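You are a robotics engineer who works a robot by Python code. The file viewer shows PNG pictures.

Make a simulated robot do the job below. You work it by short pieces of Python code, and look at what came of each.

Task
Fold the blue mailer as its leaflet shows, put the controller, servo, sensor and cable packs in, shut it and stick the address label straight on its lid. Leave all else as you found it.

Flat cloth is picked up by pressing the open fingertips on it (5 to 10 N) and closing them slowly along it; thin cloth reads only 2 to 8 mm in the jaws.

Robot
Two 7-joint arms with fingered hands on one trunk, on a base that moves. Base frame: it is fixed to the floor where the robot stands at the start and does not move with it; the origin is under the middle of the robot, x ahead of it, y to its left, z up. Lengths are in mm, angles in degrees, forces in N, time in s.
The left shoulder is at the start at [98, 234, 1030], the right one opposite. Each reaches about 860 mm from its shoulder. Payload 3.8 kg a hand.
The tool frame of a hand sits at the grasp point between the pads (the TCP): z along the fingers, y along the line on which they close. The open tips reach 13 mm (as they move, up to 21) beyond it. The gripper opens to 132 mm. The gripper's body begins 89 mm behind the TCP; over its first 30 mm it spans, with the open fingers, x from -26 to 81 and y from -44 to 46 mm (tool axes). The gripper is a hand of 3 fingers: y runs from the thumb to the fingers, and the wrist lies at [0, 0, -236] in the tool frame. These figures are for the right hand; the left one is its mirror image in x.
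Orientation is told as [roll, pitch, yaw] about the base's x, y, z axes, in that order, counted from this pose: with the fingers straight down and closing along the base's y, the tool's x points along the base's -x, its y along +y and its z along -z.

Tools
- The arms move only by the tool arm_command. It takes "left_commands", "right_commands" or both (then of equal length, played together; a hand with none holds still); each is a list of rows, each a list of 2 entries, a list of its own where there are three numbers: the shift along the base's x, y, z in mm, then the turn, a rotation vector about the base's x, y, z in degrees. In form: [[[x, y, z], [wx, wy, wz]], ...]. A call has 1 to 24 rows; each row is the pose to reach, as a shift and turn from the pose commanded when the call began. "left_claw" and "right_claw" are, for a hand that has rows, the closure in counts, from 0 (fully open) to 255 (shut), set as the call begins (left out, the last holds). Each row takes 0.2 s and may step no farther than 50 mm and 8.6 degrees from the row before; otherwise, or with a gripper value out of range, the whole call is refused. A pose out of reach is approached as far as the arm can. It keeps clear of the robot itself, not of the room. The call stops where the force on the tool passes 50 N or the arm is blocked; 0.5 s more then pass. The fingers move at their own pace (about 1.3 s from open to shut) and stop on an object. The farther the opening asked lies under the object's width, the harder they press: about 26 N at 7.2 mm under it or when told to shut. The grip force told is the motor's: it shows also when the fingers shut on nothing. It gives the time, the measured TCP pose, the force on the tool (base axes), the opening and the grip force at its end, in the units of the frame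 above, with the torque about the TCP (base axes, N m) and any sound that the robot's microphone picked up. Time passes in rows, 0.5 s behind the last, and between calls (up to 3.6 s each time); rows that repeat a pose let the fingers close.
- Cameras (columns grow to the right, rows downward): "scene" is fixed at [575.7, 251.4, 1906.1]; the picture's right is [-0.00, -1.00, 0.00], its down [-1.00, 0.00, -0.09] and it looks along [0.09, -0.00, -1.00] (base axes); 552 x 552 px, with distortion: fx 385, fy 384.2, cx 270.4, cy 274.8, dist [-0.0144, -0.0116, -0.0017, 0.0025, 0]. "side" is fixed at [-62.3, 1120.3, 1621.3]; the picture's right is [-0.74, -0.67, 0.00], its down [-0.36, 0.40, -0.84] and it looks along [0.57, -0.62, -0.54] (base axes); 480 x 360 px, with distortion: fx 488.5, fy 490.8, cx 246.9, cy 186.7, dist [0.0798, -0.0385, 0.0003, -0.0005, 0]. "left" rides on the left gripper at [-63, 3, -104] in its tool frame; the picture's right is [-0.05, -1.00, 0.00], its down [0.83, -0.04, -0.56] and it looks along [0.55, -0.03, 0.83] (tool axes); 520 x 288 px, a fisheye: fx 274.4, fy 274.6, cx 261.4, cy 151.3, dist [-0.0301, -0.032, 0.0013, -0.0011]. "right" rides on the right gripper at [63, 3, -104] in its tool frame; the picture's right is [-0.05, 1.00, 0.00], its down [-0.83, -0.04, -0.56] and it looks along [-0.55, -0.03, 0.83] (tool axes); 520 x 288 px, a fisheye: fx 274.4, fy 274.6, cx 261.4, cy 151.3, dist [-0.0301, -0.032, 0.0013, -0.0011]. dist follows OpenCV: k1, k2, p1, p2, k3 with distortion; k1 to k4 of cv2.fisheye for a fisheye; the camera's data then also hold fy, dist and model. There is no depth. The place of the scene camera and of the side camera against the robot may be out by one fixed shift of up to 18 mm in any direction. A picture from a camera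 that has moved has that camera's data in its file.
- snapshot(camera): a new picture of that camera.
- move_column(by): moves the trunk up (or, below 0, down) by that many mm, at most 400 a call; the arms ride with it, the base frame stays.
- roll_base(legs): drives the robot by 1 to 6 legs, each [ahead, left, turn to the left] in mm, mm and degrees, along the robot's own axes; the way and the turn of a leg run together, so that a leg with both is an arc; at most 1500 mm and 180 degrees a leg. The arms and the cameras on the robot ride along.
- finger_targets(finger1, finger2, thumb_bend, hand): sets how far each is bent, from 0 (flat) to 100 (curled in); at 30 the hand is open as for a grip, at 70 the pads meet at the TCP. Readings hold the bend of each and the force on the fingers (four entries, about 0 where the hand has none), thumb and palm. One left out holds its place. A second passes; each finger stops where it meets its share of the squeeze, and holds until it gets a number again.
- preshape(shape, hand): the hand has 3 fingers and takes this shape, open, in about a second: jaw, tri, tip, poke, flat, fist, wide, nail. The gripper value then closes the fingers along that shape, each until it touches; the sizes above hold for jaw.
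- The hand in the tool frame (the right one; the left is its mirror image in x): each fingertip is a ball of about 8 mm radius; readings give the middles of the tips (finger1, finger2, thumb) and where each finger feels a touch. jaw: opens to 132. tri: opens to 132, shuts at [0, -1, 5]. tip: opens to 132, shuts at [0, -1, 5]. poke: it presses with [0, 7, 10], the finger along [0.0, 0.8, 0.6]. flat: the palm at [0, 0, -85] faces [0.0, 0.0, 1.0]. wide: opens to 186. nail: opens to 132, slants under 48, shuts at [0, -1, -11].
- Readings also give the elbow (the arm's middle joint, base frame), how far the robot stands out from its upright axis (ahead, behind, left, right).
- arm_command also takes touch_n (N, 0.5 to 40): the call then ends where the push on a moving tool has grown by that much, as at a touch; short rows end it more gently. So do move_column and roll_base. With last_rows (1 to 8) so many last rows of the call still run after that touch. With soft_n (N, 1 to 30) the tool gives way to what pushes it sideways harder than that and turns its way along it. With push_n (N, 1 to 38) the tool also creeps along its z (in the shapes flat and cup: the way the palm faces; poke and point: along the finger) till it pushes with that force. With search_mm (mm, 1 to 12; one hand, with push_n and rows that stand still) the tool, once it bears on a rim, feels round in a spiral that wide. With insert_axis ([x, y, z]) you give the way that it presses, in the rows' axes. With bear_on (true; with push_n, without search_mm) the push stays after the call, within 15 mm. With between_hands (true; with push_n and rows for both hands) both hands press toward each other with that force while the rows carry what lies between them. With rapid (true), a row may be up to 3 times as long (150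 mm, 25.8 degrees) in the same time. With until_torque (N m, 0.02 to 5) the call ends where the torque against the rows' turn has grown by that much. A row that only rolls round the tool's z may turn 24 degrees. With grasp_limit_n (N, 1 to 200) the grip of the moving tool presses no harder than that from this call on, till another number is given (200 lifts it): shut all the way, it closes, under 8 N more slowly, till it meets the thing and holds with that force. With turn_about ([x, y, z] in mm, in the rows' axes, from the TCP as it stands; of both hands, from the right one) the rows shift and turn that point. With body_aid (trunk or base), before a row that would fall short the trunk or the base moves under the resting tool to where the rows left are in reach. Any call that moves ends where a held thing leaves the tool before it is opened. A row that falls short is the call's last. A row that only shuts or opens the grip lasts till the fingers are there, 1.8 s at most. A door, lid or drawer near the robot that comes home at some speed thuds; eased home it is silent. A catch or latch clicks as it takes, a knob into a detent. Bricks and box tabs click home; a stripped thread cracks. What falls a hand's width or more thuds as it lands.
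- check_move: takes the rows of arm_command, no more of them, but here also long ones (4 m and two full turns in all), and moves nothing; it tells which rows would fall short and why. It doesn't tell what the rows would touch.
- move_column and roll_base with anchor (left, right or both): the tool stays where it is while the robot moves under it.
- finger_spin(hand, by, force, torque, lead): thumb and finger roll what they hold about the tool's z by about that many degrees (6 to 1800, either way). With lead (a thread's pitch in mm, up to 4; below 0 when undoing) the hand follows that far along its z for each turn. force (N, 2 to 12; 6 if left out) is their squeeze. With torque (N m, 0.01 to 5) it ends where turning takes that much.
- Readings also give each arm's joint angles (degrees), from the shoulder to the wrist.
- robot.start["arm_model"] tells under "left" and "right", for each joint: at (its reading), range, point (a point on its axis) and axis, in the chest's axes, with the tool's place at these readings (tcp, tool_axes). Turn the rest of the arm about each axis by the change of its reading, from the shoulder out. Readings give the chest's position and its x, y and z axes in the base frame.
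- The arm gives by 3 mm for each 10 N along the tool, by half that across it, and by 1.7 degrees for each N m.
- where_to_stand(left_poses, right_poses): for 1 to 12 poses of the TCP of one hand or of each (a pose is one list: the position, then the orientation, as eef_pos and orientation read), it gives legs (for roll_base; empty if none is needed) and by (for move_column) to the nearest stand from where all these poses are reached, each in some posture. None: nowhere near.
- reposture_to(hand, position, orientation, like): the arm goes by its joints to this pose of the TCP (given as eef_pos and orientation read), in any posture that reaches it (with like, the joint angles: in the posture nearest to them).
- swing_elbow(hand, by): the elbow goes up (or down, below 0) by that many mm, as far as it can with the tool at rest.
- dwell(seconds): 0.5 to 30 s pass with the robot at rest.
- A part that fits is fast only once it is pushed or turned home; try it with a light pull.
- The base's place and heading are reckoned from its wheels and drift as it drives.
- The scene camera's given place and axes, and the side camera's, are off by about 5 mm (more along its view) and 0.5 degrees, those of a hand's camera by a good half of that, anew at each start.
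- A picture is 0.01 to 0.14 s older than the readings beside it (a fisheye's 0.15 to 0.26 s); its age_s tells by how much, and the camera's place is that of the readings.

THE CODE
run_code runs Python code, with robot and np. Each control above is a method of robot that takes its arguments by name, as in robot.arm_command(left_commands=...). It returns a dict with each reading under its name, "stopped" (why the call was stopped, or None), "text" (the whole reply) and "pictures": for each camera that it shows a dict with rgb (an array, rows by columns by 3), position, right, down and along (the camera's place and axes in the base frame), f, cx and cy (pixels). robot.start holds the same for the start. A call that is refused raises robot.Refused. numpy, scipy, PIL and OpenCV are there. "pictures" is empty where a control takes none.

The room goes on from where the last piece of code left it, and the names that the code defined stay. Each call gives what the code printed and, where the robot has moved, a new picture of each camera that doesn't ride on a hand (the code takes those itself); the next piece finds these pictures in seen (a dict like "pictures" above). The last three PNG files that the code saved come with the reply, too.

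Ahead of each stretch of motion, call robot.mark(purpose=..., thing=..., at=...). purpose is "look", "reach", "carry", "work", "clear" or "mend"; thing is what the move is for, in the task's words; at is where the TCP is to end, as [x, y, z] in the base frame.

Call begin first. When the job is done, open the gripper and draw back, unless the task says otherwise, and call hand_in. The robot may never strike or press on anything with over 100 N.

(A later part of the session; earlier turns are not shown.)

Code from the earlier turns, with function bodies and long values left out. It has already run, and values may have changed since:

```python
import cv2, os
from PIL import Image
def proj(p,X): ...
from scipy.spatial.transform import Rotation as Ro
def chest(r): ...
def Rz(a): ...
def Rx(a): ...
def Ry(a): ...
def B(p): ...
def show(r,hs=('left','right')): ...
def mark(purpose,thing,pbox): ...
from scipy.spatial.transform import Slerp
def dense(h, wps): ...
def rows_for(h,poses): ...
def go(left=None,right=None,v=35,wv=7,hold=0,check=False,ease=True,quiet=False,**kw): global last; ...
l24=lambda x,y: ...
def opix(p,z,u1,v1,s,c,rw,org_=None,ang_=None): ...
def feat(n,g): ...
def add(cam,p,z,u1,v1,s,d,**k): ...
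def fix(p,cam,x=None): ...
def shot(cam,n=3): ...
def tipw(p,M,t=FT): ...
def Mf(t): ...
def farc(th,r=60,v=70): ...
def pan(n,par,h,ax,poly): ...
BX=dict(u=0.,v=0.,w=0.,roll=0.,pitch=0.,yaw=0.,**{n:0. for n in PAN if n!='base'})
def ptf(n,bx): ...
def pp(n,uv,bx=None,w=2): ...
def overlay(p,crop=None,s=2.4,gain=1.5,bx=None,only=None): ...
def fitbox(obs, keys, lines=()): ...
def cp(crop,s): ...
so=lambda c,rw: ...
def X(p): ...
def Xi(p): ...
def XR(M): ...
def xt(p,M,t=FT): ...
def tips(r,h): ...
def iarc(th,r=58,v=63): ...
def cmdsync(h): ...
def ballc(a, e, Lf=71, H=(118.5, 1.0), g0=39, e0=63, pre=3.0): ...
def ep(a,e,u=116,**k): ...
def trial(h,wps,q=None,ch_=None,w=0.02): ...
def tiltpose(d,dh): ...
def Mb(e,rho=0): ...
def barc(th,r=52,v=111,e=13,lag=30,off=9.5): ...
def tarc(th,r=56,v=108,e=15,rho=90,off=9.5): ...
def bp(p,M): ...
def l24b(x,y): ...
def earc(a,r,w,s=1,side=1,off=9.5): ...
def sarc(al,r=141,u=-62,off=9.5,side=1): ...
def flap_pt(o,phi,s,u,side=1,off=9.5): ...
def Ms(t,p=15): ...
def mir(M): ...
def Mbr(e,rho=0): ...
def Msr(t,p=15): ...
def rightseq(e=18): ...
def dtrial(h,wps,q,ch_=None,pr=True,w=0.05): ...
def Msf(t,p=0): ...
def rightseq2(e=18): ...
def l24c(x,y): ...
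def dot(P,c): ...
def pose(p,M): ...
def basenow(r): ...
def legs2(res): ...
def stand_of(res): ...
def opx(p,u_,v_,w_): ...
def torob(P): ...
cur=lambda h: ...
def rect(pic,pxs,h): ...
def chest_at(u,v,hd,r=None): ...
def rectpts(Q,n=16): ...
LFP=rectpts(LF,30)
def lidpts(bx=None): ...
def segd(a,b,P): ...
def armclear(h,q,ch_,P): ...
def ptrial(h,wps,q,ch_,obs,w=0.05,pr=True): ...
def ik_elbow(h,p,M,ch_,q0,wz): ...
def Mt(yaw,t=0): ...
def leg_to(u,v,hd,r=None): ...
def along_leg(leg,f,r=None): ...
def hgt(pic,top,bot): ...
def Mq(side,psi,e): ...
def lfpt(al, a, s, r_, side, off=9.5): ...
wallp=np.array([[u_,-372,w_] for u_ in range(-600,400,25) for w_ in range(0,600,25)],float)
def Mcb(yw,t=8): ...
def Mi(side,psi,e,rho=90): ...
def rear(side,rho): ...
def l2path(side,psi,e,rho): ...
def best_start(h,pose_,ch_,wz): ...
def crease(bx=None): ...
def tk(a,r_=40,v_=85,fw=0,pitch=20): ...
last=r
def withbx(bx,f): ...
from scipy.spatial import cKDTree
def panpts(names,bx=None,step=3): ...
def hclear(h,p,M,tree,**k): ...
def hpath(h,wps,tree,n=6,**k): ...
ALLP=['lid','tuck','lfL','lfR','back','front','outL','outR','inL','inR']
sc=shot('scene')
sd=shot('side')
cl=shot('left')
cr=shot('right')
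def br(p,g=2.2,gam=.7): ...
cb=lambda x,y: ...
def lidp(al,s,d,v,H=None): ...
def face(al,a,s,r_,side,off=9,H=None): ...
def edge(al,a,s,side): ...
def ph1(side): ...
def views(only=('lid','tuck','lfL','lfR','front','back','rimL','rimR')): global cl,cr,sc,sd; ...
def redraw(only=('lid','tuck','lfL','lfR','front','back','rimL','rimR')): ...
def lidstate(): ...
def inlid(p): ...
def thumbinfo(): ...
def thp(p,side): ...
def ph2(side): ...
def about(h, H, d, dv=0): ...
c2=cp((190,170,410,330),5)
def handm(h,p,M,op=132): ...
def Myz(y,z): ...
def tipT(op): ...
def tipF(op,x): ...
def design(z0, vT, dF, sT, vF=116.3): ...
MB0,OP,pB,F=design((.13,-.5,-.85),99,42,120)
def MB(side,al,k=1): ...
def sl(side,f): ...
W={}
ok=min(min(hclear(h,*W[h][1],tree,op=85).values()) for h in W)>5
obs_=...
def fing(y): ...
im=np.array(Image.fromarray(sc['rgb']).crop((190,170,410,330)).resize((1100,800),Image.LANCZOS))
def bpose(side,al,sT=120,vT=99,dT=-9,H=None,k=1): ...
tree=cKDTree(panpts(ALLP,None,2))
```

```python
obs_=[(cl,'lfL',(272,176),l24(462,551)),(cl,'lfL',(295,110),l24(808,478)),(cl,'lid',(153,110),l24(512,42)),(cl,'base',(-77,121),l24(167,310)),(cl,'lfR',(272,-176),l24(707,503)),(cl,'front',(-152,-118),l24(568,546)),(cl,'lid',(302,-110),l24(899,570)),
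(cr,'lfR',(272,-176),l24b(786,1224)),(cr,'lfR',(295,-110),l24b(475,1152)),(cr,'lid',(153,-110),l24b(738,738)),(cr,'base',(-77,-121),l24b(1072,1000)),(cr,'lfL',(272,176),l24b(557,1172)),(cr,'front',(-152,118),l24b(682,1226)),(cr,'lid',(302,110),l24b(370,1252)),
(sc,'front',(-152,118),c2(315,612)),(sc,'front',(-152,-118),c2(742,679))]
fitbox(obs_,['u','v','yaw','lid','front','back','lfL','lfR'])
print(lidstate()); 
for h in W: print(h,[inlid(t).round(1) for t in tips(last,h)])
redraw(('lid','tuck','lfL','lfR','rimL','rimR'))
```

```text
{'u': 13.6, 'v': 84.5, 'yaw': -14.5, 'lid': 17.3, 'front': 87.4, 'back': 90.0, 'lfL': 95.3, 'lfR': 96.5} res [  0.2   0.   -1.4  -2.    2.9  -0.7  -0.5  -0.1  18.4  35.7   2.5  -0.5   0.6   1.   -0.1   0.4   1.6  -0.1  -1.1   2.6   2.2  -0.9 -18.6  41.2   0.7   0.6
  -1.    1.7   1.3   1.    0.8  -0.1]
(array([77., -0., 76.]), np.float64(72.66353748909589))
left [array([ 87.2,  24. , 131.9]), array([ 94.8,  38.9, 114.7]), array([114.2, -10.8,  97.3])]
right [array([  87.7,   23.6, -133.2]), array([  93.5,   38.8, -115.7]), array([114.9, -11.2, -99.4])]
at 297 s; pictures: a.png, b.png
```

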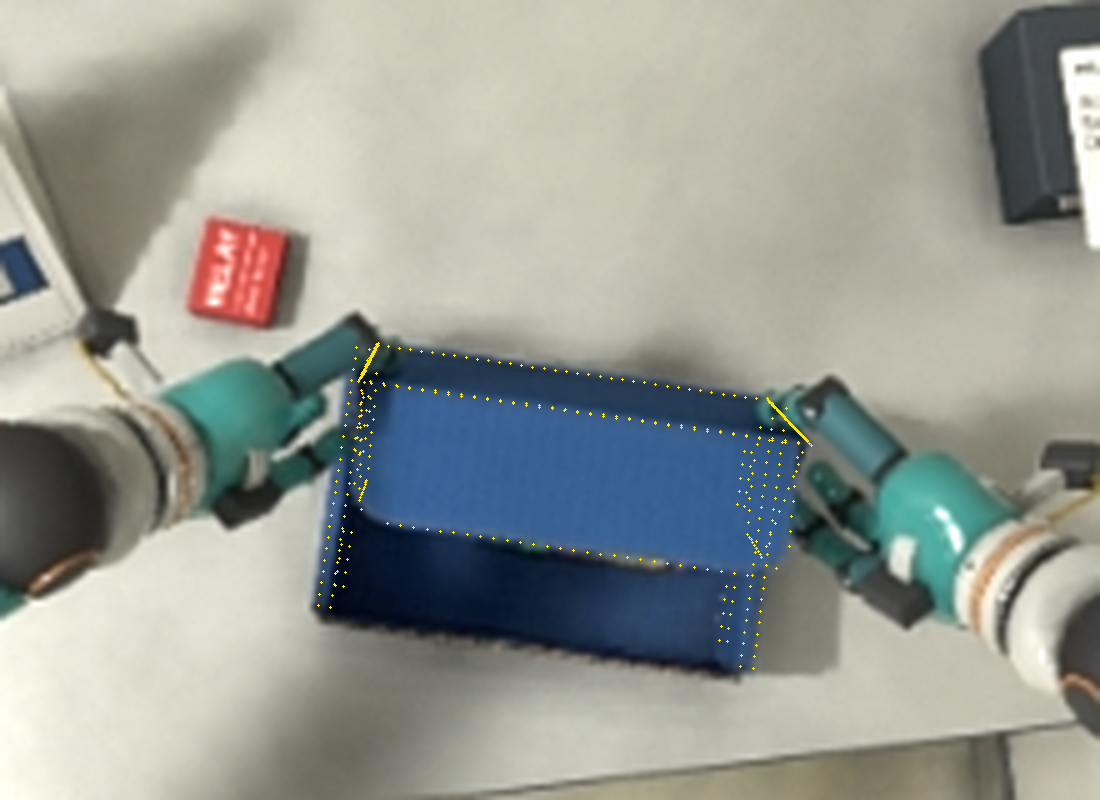

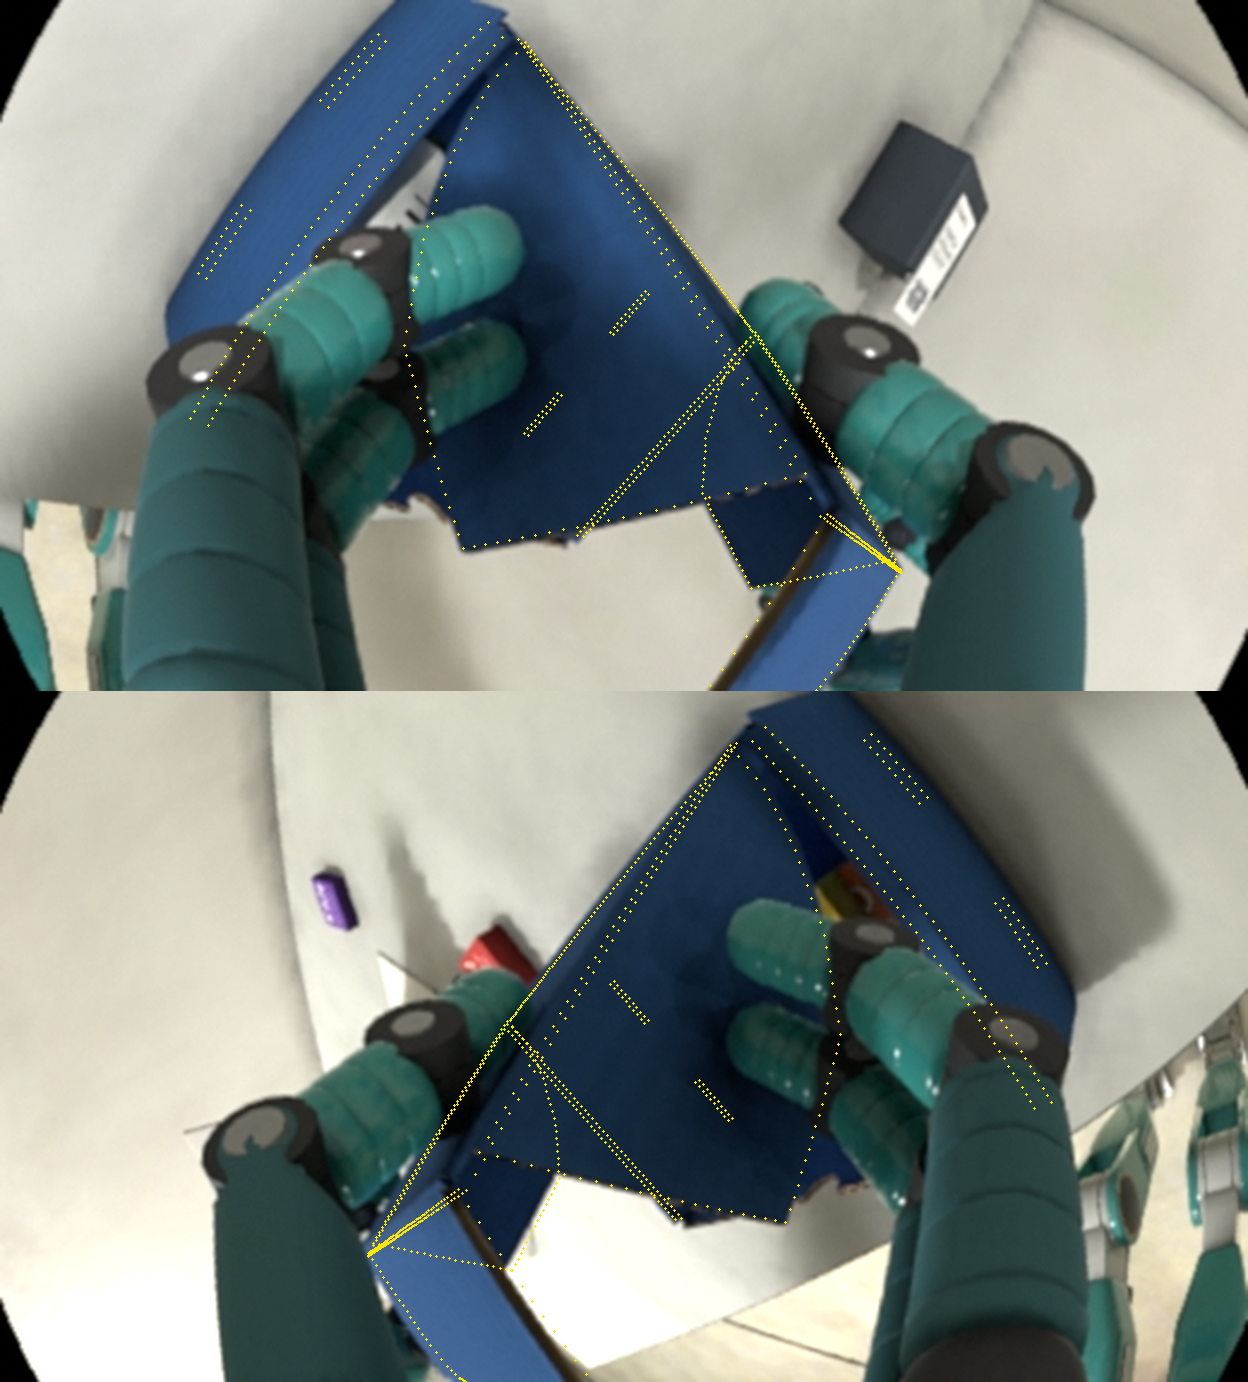

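```python
HG=lidstate()[0]
def bp2(side,al,alh,sT=113,vT=97.5,dT=-11): return xt(lidp(al,sT,dT,side*vT),MB(side,alh),np.array([0,-28.3,4]))
for side,h in((1,'left'),(-1,'right')):
    W[h]=[bp2(side,al,alh,vT=97.5+(side<0)*.3) for al,alh in((65,65),(57,59),(49,54),(41,49),(34,45))]
    ptrial(h,[cur(h)]+W[h][-1:],last[h+'_joint angles'],chest(last),{'wall':wallp,'leaf':LFP})
mark('work','lid (swing it down, side flaps inside)',W['left'][-1][0])
r=go(left=W['left'],right=W['right'],v=7,wv=3,touch_n=9)
BX.update(lid=180-34-BX['back']); views(('lid','tuck','lfL','lfR','rimL','rimR','front'))
for h in W: print(h,[inlid(t).round(1) for t in tips(last,h)])
```

```text
[ 75. 185. 175.] [107.  63. -97.  91. -74.  32.   5.] 0.0 wr [ 16. 324. 357.] el [-137.  565.  445.] {'wall': 563, 'leaf': 196}
[ 21. 199. 127.] [  74.   68.  -74.  117. -157.   34.   53.] 0.2 wr [-104.  355.  254.] el [-167.  636.  334.] {'wall': 570, 'leaf': 203}
[ 18. -35. 174.] [ 91.  61. -72.  87. -82.  47.  -1.] 0.0 wr [-100. -127.  357.] el [-373. -246.  381.] {'wall': 66, 'leaf': 461}
[-36. -20. 127.] [  63.   66.  -59.  114. -143.   33.   31.] 0.1 wr [-221.  -95.  254.] el [-452. -280.  296.] {'wall': 32, 'leaf': 456}
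t 300.8 stopped: None
left box [ 19.8 199.5 127.4] ori [-57.1, -10.5, 38.7] F [0.6 1.5 1.1] open 37.7 ff [0.0, 1.4, 0.0, 0.1, 1.6, 0.0]
   q [79.3, 69.0, -80.0, 117.4, -160.4, 33.6, 59.6] elbow [-163.4  633.3  349.3] bend [59.0, 59.0, 59.0] tips [[-12.3, 27.2, 5.7], [12.4, 26.1, 5.0], [-0.4, -28.2, 4.3]]
right box [-37.  -21.8 128.7] ori [-56.9, 10.0, 125.3] F [-0.2 -1.7  0.8] open 37.5 ff [0.0, 1.4, 0.1, 0.1, 1.0, 0.1]
   q [69.5, 68.7, -66.8, 114.0, -145.3, 29.7, 38.1] elbow [-449.8 -283.9  319.8] bend [59.0, 59.0, 59.0] tips [[11.8, 26.1, 5.0], [-12.2, 27.7, 4.7], [0.3, -28.3, 3.6]]
left_touch [None, [16.0, 26.0, 13.8], [4.0, -21.9, 3.8]]
right_touch [None, [-16.4, 26.2, 14.3], [-4.8, -21.7, 4.1]]
left [array([ 95. ,  30.1, 132. ]), array([107.1,  42.2, 114.1]), array([113.8, -10.7,  97.4])]
right [array([  96.3,   28.2, -134.1]), array([ 107.4,   42. , -117.9]), array([ 114.6,  -12.2, -100.4])]
at 301 s; pictures: scene, side, a.png, b.png
```

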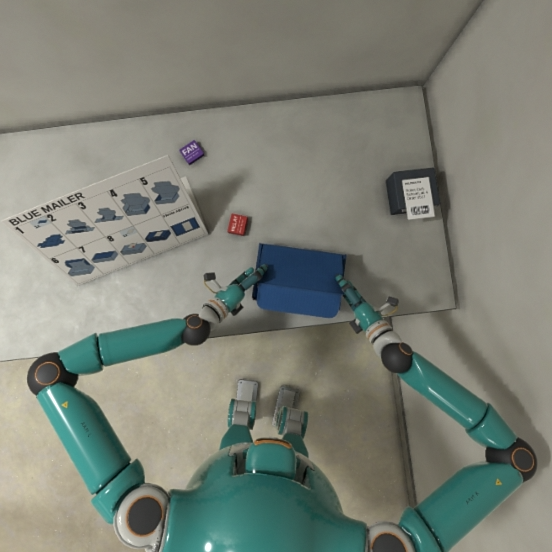

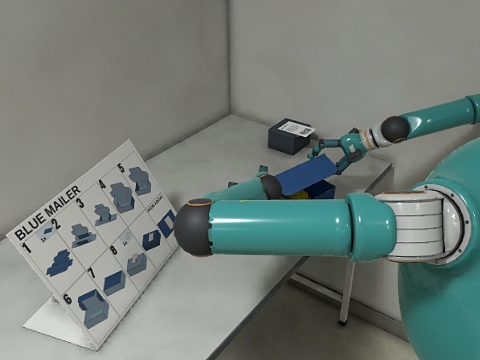

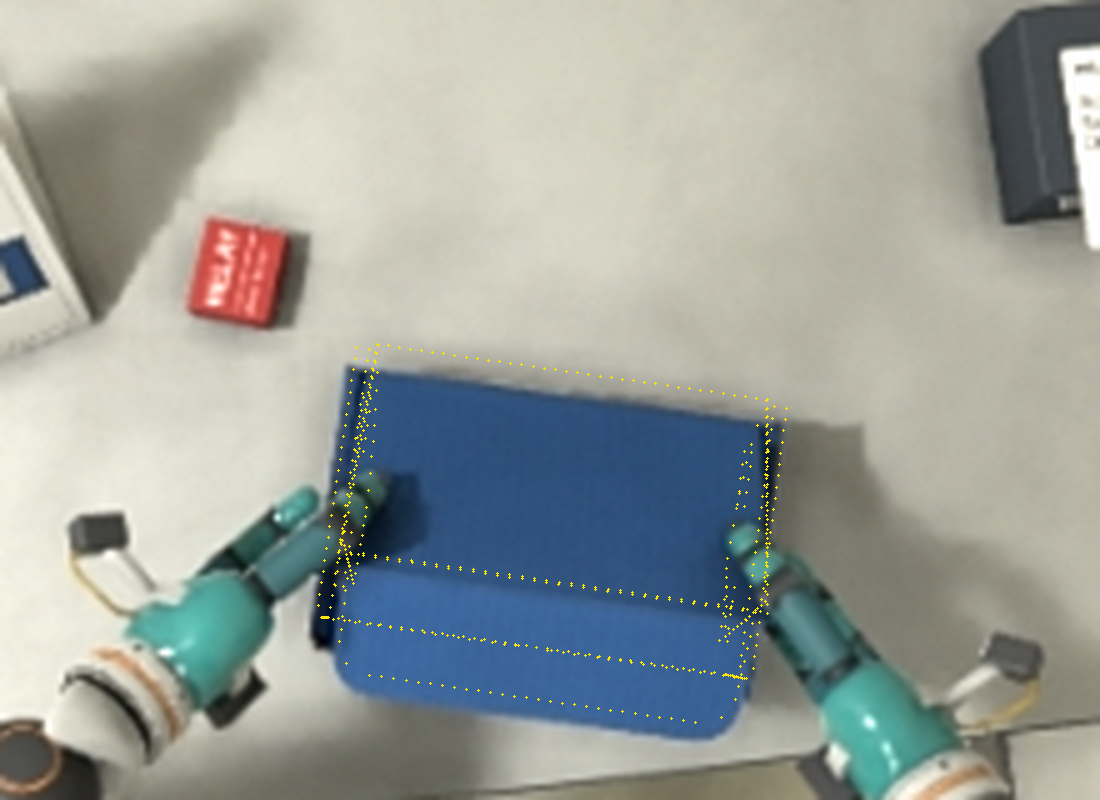

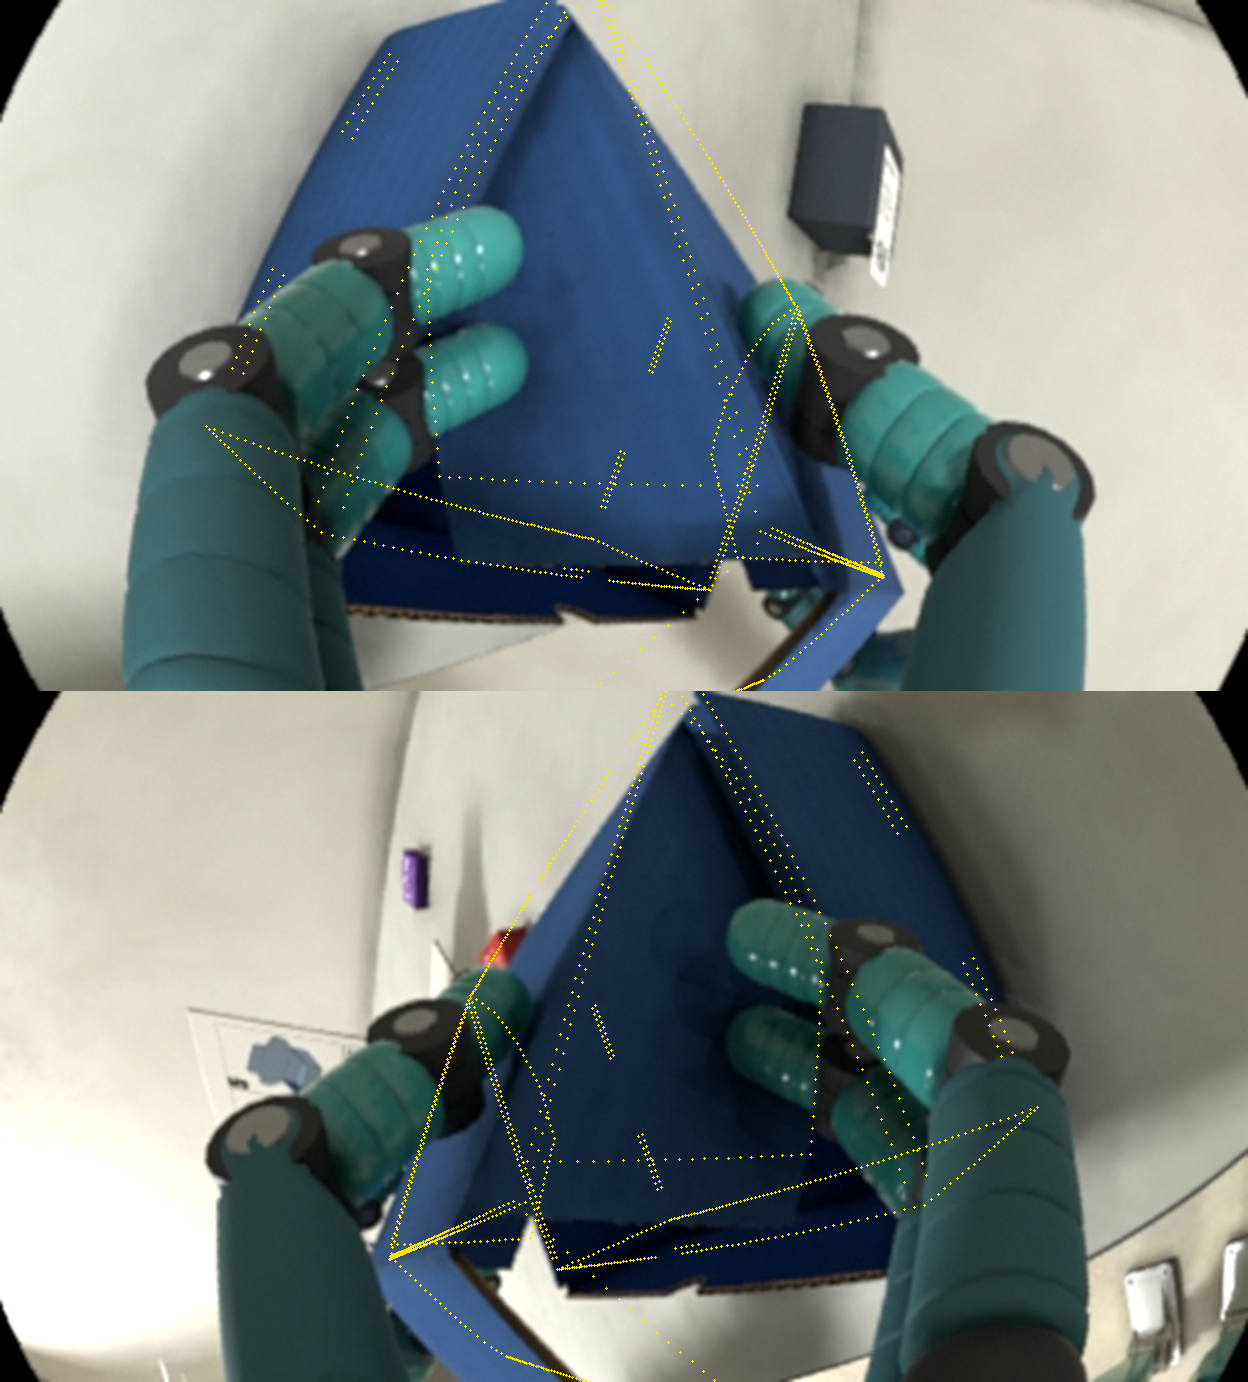

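```python
obs_=[(cl,'lfL',(272,176),l24(456,558)),(cl,'lfL',(295,110),l24(812,560)),(cl,'lid',(153,110),l24(574,25)),(cl,'base',(78,121),l24(388,36)),(cl,'front',(-152,-118),l24(697,616)),(cl,'front',(-152,10),l24(556,621)),(cl,'lid',(302,-110),l24(903,592)),(cl,'lid',(302,110),l24(836,594)),
(cr,'lfR',(272,-176),l24b(797,1227)),(cr,'lfR',(295,-110),l24b(463,1218)),(cr,'lid',(153,-110),l24b(686,730)),(cr,'base',(78,-121),l24b(858,727)),(cr,'front',(-152,118),l24b(569,1296)),(cr,'front',(-152,-10),l24b(703,1292)),(cr,'lid',(302,110),l24b(371,1263)),(cr,'lid',(302,-110),l24b(449,1252)),
(sc,'back',(152,120),c2(347,365)),(sc,'back',(152,-120),c2(783,422)),(sc,'front',(-152,118),c2(313,643))]
fitbox(obs_,['u','v','yaw','lid','front','back','lfL','lfR'])
print(lidstate()); 
for h in W: print(h,[inlid(t).round(1) for t in tips(last,h)])
redraw(('lid','tuck','lfL','lfR','rimL','rimR','front'))
Image.fromarray(overlay(sd,(230,120,380,230),7,1.5,only=['lid','tuck','front','lfR'])).save('c.png')
```

```text
{'u': -0.3, 'v': 88.1, 'yaw': -14.2, 'lid': 48.7, 'front': 86.1, 'back': 90.8, 'lfL': 92.2, 'lfR': 92.8} res [-0.2  2.5  5.3 -5.1 -0.7 -0.8  0.3 -1.7  1.4  0.5  4.6 -0.3  1.6  0.7 -0.6  0.3  0.1  0.5  0.6 -3.1 -1.  -1.3  0.2  1.1 -0.7  1.  -2.5  0.7 -1.7  6.   3.
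  0.4  1.3  1.  -0.3  1.2  0.9  0.8]
(array([76.,  0., 76.]), np.float64(40.53457804390516))
left [array([ 78.7,  30.3, 132. ]), array([ 89.4,  43.7, 114.2]), array([102.2,  -8. ,  97.4])]
right [array([  81.4,   29.5, -134.1]), array([  90.8,   44.4, -117.7]), array([ 104. ,   -8.6, -100.4])]
at 301 s; pictures: a.png, b.png, c.png
```

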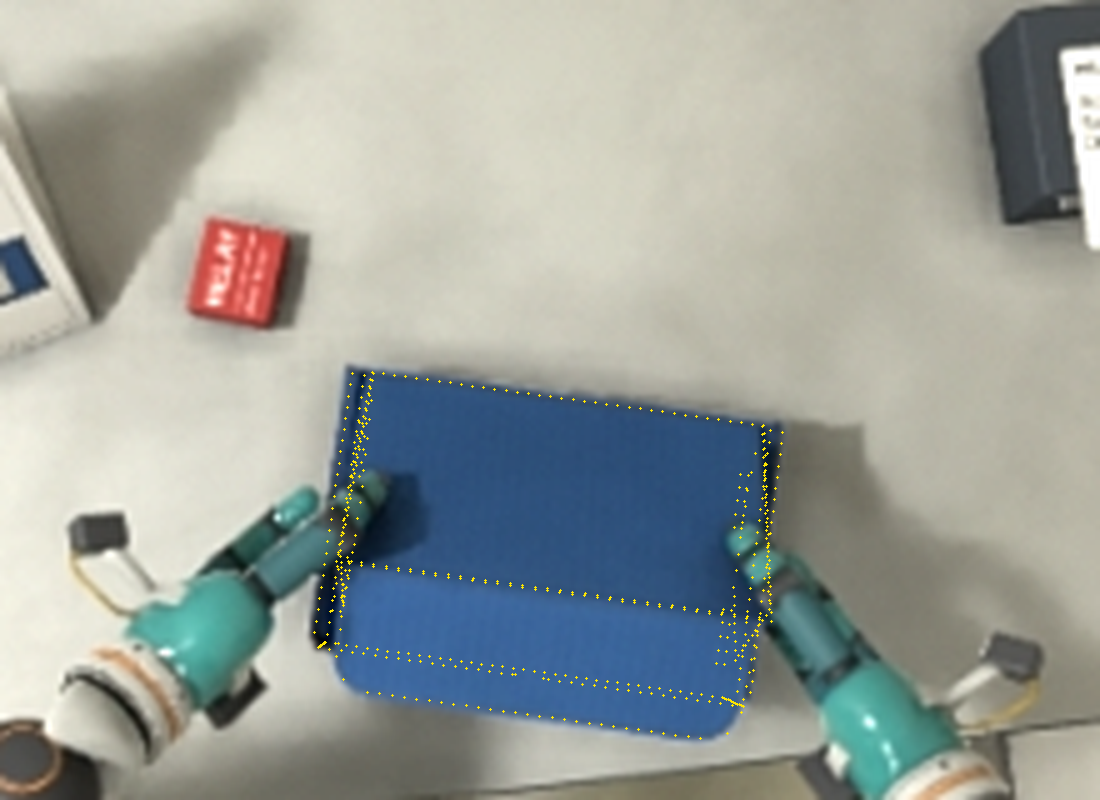

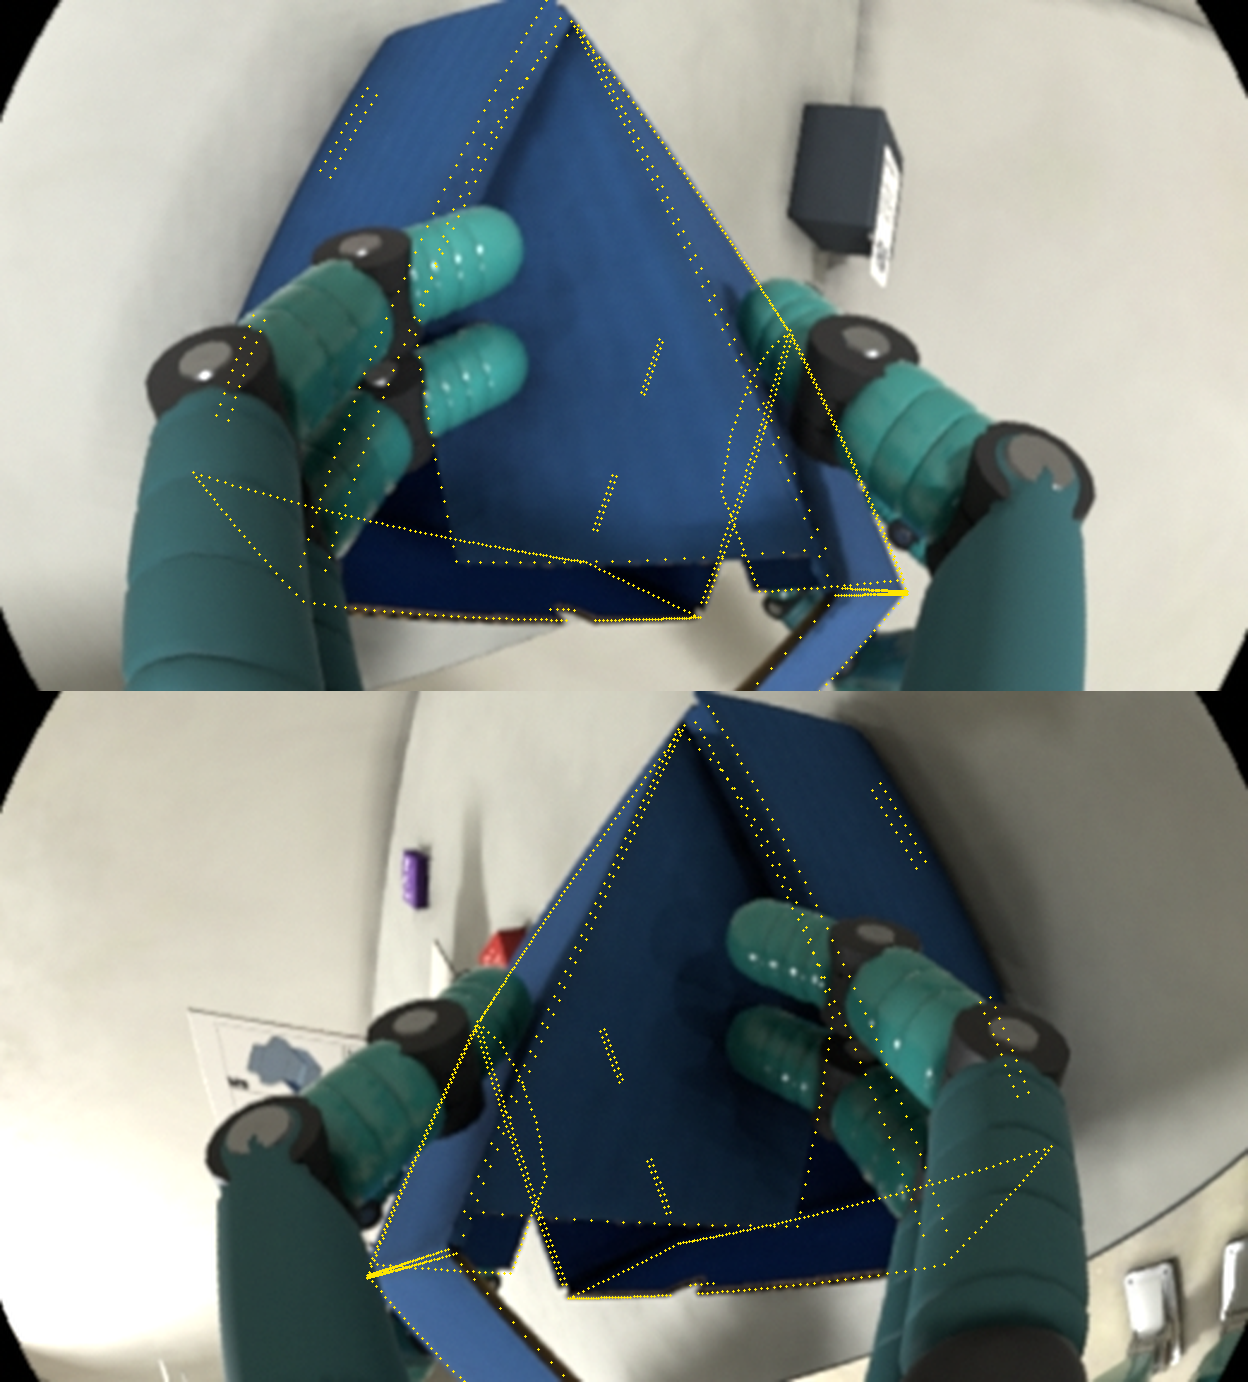

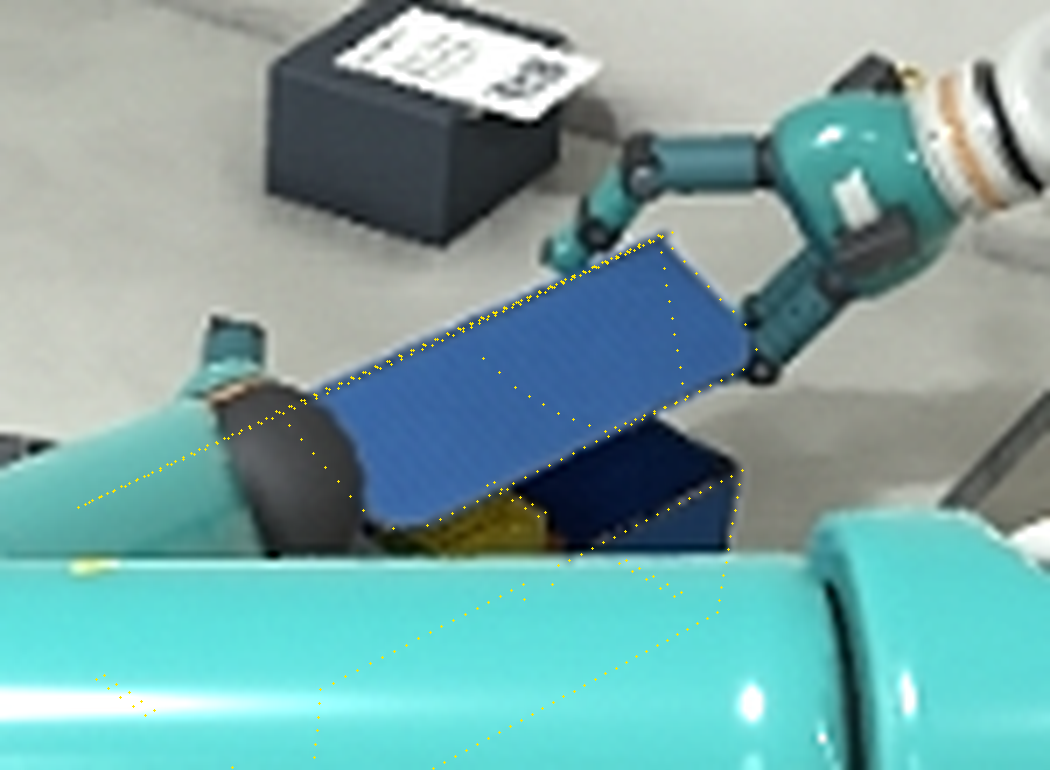

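```python
HG,AL=lidstate(); tree=cKDTree(panpts(ALLP,None,2))
OP2=110; TT=np.array([0,-64,4.]); 
def MT(el,tilt=10): return Rx(-tilt)@Ry(el)@Myz((-1,0,0),(0,0,-1))   # fingers toward the front, raised by el; wrist leaning to +v
print(MT(13).round(2))
def tuckrel(p,th):
    s_,d_,v_=inlid(p); t=np.radians(th); return np.round([(s_-150)*np.cos(t)+d_*np.sin(t),(s_-150)*np.sin(t)-d_*np.cos(t)],1)
def pin(al,rel,sT=75,vT=0,dT=-9.5): return xt(lidp(al,sT,dT,vT),MT(al-rel),TT)
for rel in(24,26,28,30,32,34):
    p,M=pin(AL,rel); F=[Xi(p+M@[x,63,5]) for x in(12,-12)]
    th=[t for t in np.arange(50,130,.5) if min(tuckrel(f,t)[1] for f in F)>=9][0]
    o=[]
    for y in(34,30,26,22):
        F2=[Xi(p+M@[x,y,5]) for x in(12,-12)]; t2=[t for t in np.arange(50,150,.5) if min(tuckrel(f,t)[1] for f in F2)>=9][0]; o.append((y,t2,tuckrel(F2[0],t2)[0],tuckrel(F2[1],t2)[0]))
    print(rel,th,[tuckrel(f,th) for f in F],np.array(o).tolist())
pl,Ml_=cur('left'); Mloc=Rz(-BX['yaw'])@Ml_; print(Xi(pl).round(),Mloc.round(2))
S_=Slerp([0,1],Ro.from_matrix([Mloc,MT(AL-24)])); s2=lambda f:S_(f).as_matrix()
WL=[bp(Xi(pl)+[0,28,22],s2(.08)),bp([-20,150,200],s2(.45)),bp([-25,70,205],s2(.85)),pin(AL,23,vT=8,dT=-22)]
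hpath('left',[cur('left')]+WL[:1],tree,op=38); hpath('left',WL+[pin(AL,26)],tree,op=OP2); hpath('left',WL,tree,op=60)
ptrial('left',[cur('left')]+WL+[pin(AL,33),pin(18,33),pin(0,0,125)],last['left_joint angles'],chest(last),{'leaf':LFP})
```

```text
[[ 0.  -1.  -0.2]
 [-1.   0.  -0.2]
 [ 0.2  0.2 -1. ]]
24 58.0 [array([57.6, 13.1]), array([58.8,  9.1])] [[34.0, 84.0, 31.4, 34.3], [30.0, 90.5, 28.3, 31.4], [26.0, 97.5, 25.5, 29.0], [22.0, 105.5, 23.0, 26.8]]
26 61.5 [array([59.3, 13.1]), array([60.8,  9.2])] [[34.0, 87.0, 33.7, 36.7], [30.0, 92.5, 30.8, 34.1], [26.0, 99.0, 28.1, 31.7], [22.0, 106.5, 25.8, 29.6]]
28 65.0 [array([61. , 13.2]), array([62.8,  9.4])] [[34.0, 89.5, 36.1, 39.3], [30.0, 95.0, 33.3, 36.7], [26.0, 101.0, 30.7, 34.3], [22.0, 107.5, 28.5, 32.3]]
30 68.0 [array([63., 13.]), array([64.9,  9.3])] [[34.0, 92.0, 38.6, 41.8], [30.0, 97.0, 35.8, 39.3], [26.0, 102.5, 33.3, 37.0], [22.0, 108.5, 31.2, 35.1]]
32 71.0 [array([65. , 12.9]), array([67.1,  9.3])] [[34.0, 94.0, 41.1, 44.5], [30.0, 98.5, 38.5, 42.0], [26.0, 104.0, 36.0, 39.7], [22.0, 109.5, 33.9, 37.8]]
34 74.0 [array([67.1, 13. ]), array([69.4,  9.5])] [[34.0, 96.0, 43.7, 47.1], [30.0, 100.5, 41.0, 44.7], [26.0, 105.5, 38.6, 42.4], [22.0, 110.5, 36.6, 40.5]]
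[ -8. 113. 127.] [[-0.7 -0.3  0.7]
 [-0.7  0.5 -0.5]
 [-0.2 -0.8 -0.5]]
left [ -8. 141. 149.] {'f1': 23, 'f1t': 14, 'f2': 6, 'f2t': -2, 'th': 5, 'tht': -1, 'palm': 38, 'cam': 89}
left [-20. 150. 200.] {'f1': 60, 'f1t': 52, 'f2': 42, 'f2t': 35, 'th': 46, 'tht': 47, 'palm': 68, 'cam': 121}
left [-25.  70. 205.] {'f1': 38, 'f1t': 29, 'f2': 35, 'f2t': 25, 'th': 66, 'tht': 56, 'palm': 105, 'cam': 117}
left [-27.  12. 164.] {'f1': 21, 'f1t': 12, 'f2': 25, 'f2t': 16, 'th': 22, 'tht': 12, 'palm': 72, 'cam': 73}
left [-36.   3. 152.] {'f1': 10, 'f1t': 2, 'f2': 14, 'f2t': 5, 'th': 10, 'tht': 0, 'palm': 57, 'cam': 57}
left [-20. 150. 200.] {'f1': 55, 'f1t': 48, 'f2': 37, 'f2t': 30, 'th': 32, 'tht': 27, 'palm': 68, 'cam': 121}
left [-25.  70. 205.] {'f1': 30, 'f1t': 19, 'f2': 28, 'f2t': 18, 'th': 53, 'tht': 42, 'palm': 105, 'cam': 117}
left [-27.  12. 164.] {'f1': 7, 'f1t': -3, 'f2': 11, 'f2t': 0, 'th': 13, 'tht': 2, 'palm': 72, 'cam': 73}
[ 20. 200. 127.] [  79.   69.  -80.  118. -160.   33.   60.] 0.0 wr [-106.  355.  254.] el [-162.  632.  350.] {'leaf': 217}
[ 27. 227. 149.] [  88.   74.  -84.  119. -143.   33.   54.] 0.1 wr [-93. 370. 294.] el [-168.  643.  391.] {'leaf': 217}
[ 17. 238. 200.] [104.  70. -83. 107. -91.  57.  38.] 0.1 wr [-46. 324. 411.] el [-152.  601.  448.] {'leaf': 229}
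[ -7. 162. 205.] [110.  44. -83.  71. -67.  84.  43.] 0.0 wr [ 27. 196. 436.] el [-120.  456.  441.] {'leaf': 255}
[-23. 106. 164.] [108.  25. -83.  43. -62.  93.  41.] 0.1 wr [ 55. 127. 386.] el [-133.  359.  401.] {'leaf': 293}
[-36.  99. 144.] [107.  33. -85.  66. -69.  79.  54.] 0.1 wr [  4. 131. 375.] el [-122.  400.  408.] {'leaf': 315}
[-54. 100.  96.] [ 106.   40.  -91.   95. -101.   61.   86.] 0.1 wr [-104.  153.  320.] el [-117.  439.  406.] {'leaf': 318}
[-110.  117.   89.] [103.  40. -87.  95. -86.  66.  78.] 0.0 wr [-100.  156.  322.] el [-115.  446.  394.] {'leaf': 335}
at 301 s; pictures: none, as the robot has not moved
```

```python
mark('reach','tuck flap',WL[-1][0])
r=go(left=WL[:1],v=14,quiet=True,ease=False)
WL2=[WL[1],WL[2],pin(AL,26,vT=3,dT=-24)]
r=go(left=WL2,v=25,wv=7,left_claw=104)
print([inlid(t).round(1) for t in tips(last,'left')],[inlid(t).round(1) for t in tips(last,'right')])
views(('lid','tuck','lfL','lfR','rimL','rimR','front'))
```

```text
t 305.4 stopped: None
left box [-25.6 100.  162.2] ori [14.4, 9.8, 82.1] F [-0.  -0.2 -0.2] open 109.9 ff [0.0, 0.0, 0.1, 0.0, 0.1, 0.0]
   q [108.8, 27.1, -84.5, 49.3, -62.4, 88.6, 44.3] elbow [-128.8  366.4  405.5] bend [37.0, 37.0, 37.0] tips [[-11.5, 64.0, 5.2], [11.5, 62.6, 6.4], [-0.5, -65.0, 4.6]]
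right_touch [None, [-15.2, 25.6, 13.7], [-3.6, -22.3, 4.0]]
[array([188.4,  36.1,  18.5]), array([189.2,  33.6,  -4.4]), array([ 74.4, -23. ,   2.2])] [array([  81.2,   29.3, -134.1]), array([  90.8,   43. , -116.7]), array([ 103.7,   -8.8, -100.5])]
at 305 s; pictures: scene, side, a.png, b.png
```

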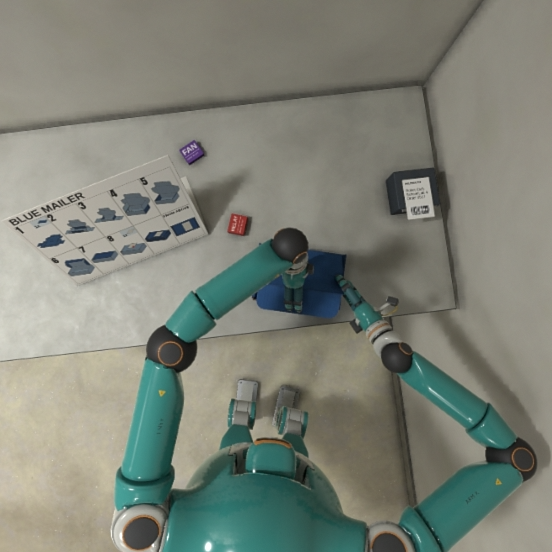

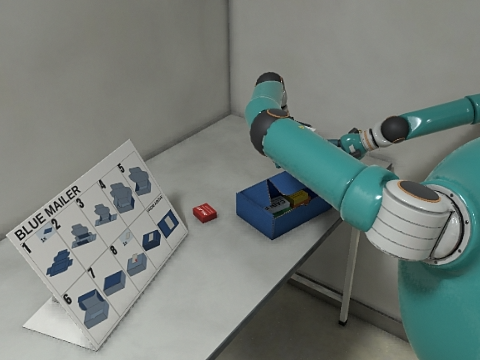

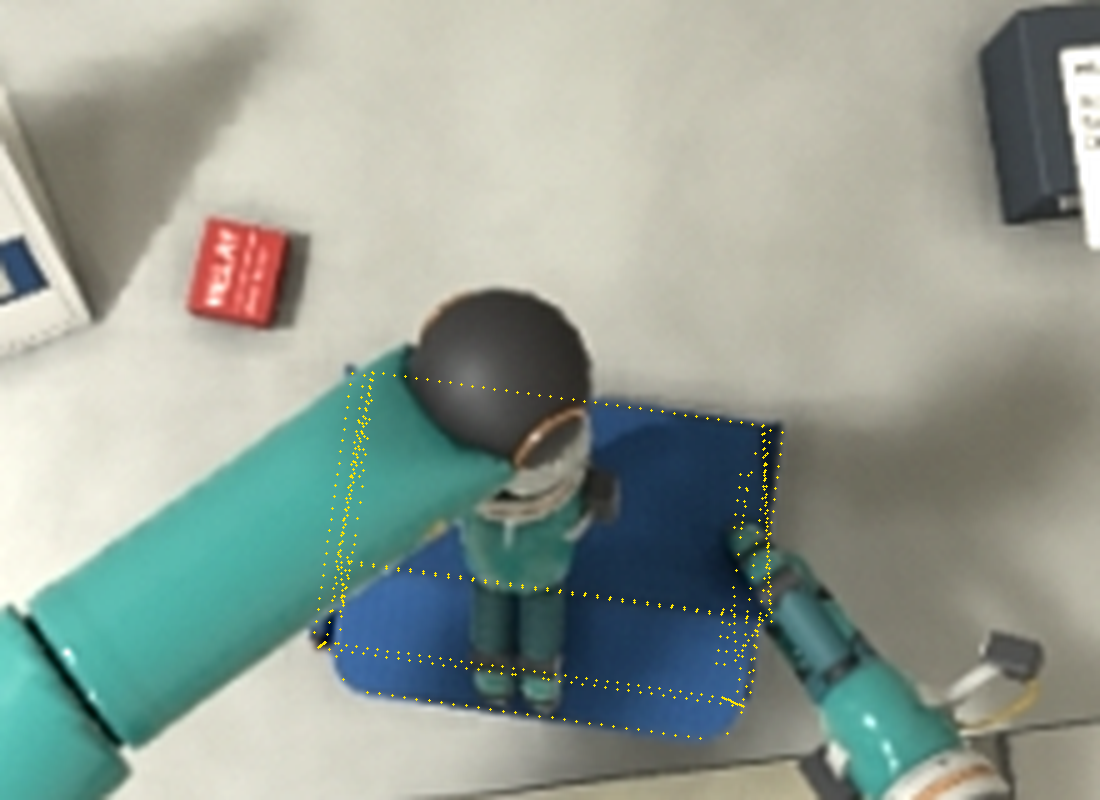

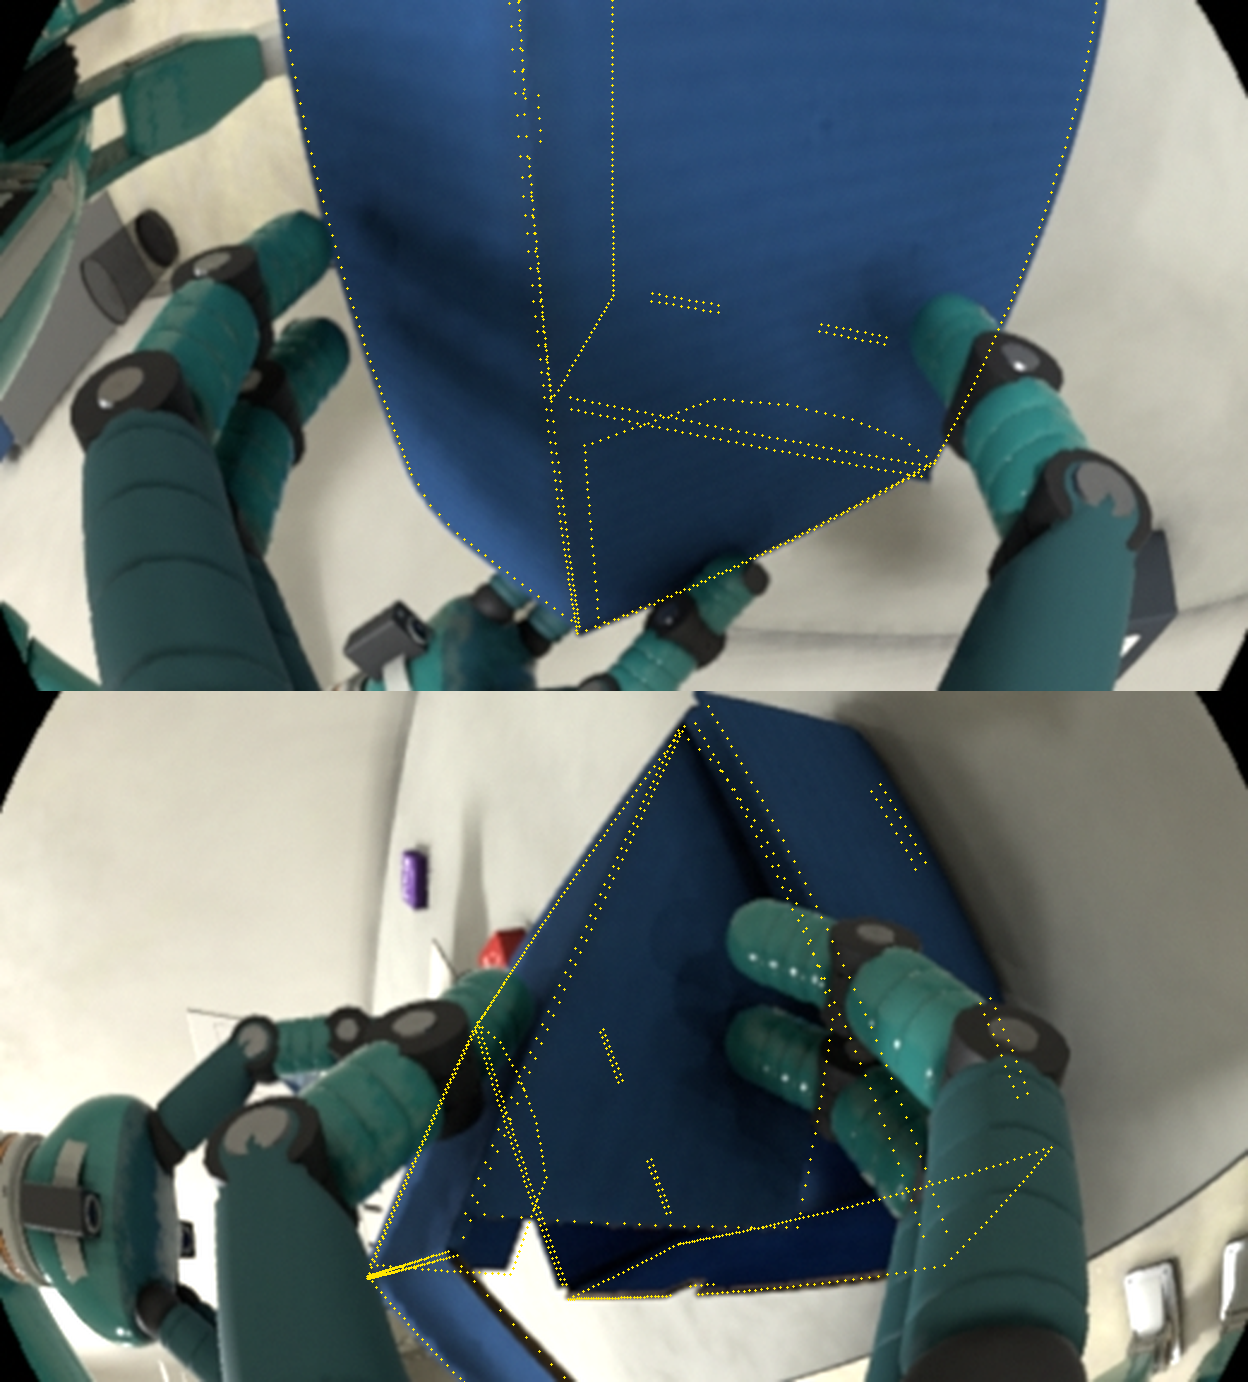

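```python
pr_,Mr_=cur('right'); Mrl=Rz(-BX['yaw'])@Mr_
WR=[bp(Xi(pr_)+[8,-14,14],Mrl),bp(Xi(pr_)+[22,-42,26],Mrl)]
ptrial('right',[cur('right')]+WR,last['right_joint angles'],chest(last),{'wall':wallp})
mark('work','tuck flap (fold it in)',pin(AL,30)[0])
r=go(left=[pin(AL,27,dT=-10),pin(AL-1,29.5,dT=-9)],v=6,wv=3,quiet=True,ease=False)
print([tuckrel(t,68) for t in tips(r,'left')[:2]],r['left_finger forces'])
mark('clear','lid corner',WR[-1][0])
r=go(right=WR,v=16,quiet=True)
mark('work','tuck flap (fold it in)',pin(AL,30)[0])
r=robot.finger_targets(finger1=60,finger2=60,hand='left'); last=r; show(r)
print([inlid(t).round(1) for t in tips(last,'left')])
BX.update(tuck=104,lfL=89,lfR=89); views(('lid','tuck','lfL','lfR','rimL','rimR','front'))
```

```text
[-37. -22. 129.] [  70.   69.  -67.  114. -145.   30.   38.] 0.0 wr [-221.  -98.  256.] el [-446. -283.  322.] {'wall': 29}
[-32. -37. 143.] [  73.   71.  -69.  113. -140.   27.   35.] 0.0 wr [-217. -113.  270.] el [-450. -287.  339.] {'wall': 26}
[-26. -68. 155.] [  77.   75.  -73.  110. -131.   22.   29.] 0.1 wr [-210. -144.  282.] el [-457. -292.  363.] {'wall': 21}
[array([68.4, 10.4]), array([66.7, 12.2])] [0.5, 0.0, 0.1, 0.0, 0.4, 0.0]
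t 310.2 stopped: None
left box [-38.3  97.4 147.8] ori [9.6, 10.2, 82.0] F [-2.4 -0.1  3.7] open 77.6 ff [2.1, 2.5, 0.0, 0.0, 3.9, 0.0]
   q [108.3, 31.7, -86.9, 62.5, -64.8, 79.5, 51.2] elbow [-125.8  390.9  413.6] bend [60.0, 63.0, 38.0] tips [[-11.8, 23.8, 6.4], [11.9, 20.0, 4.0], [-0.6, -67.5, 3.7]]
right box [-27.8 -67.6 156.8] ori [-57.0, 9.9, 125.2] F [-1.  -0.7 -1. ] open 37.1 ff [0.0, 0.1, 0.0, 0.0, 0.0, 0.1]
   q [76.2, 75.1, -72.3, 109.8, -130.4, 21.7, 27.9] elbow [-458.  -294.1  363.3] bend [59.0, 58.0, 59.0] tips [[11.8, 26.1, 5.0], [-11.5, 27.5, 4.8], [-0.7, -27.9, 4.2]]
left_touch [[-11.7, 17.7, 7.8], [10.8, 15.0, 6.4], [-1.3, -64.3, 10.3]]
[array([149.9,  39.5,  10.9]), array([150.6,  32.3, -12.1]), array([ 74.4, -11.4,  -2.6])]
at 310 s; pictures: scene, side, a.png, b.png
```

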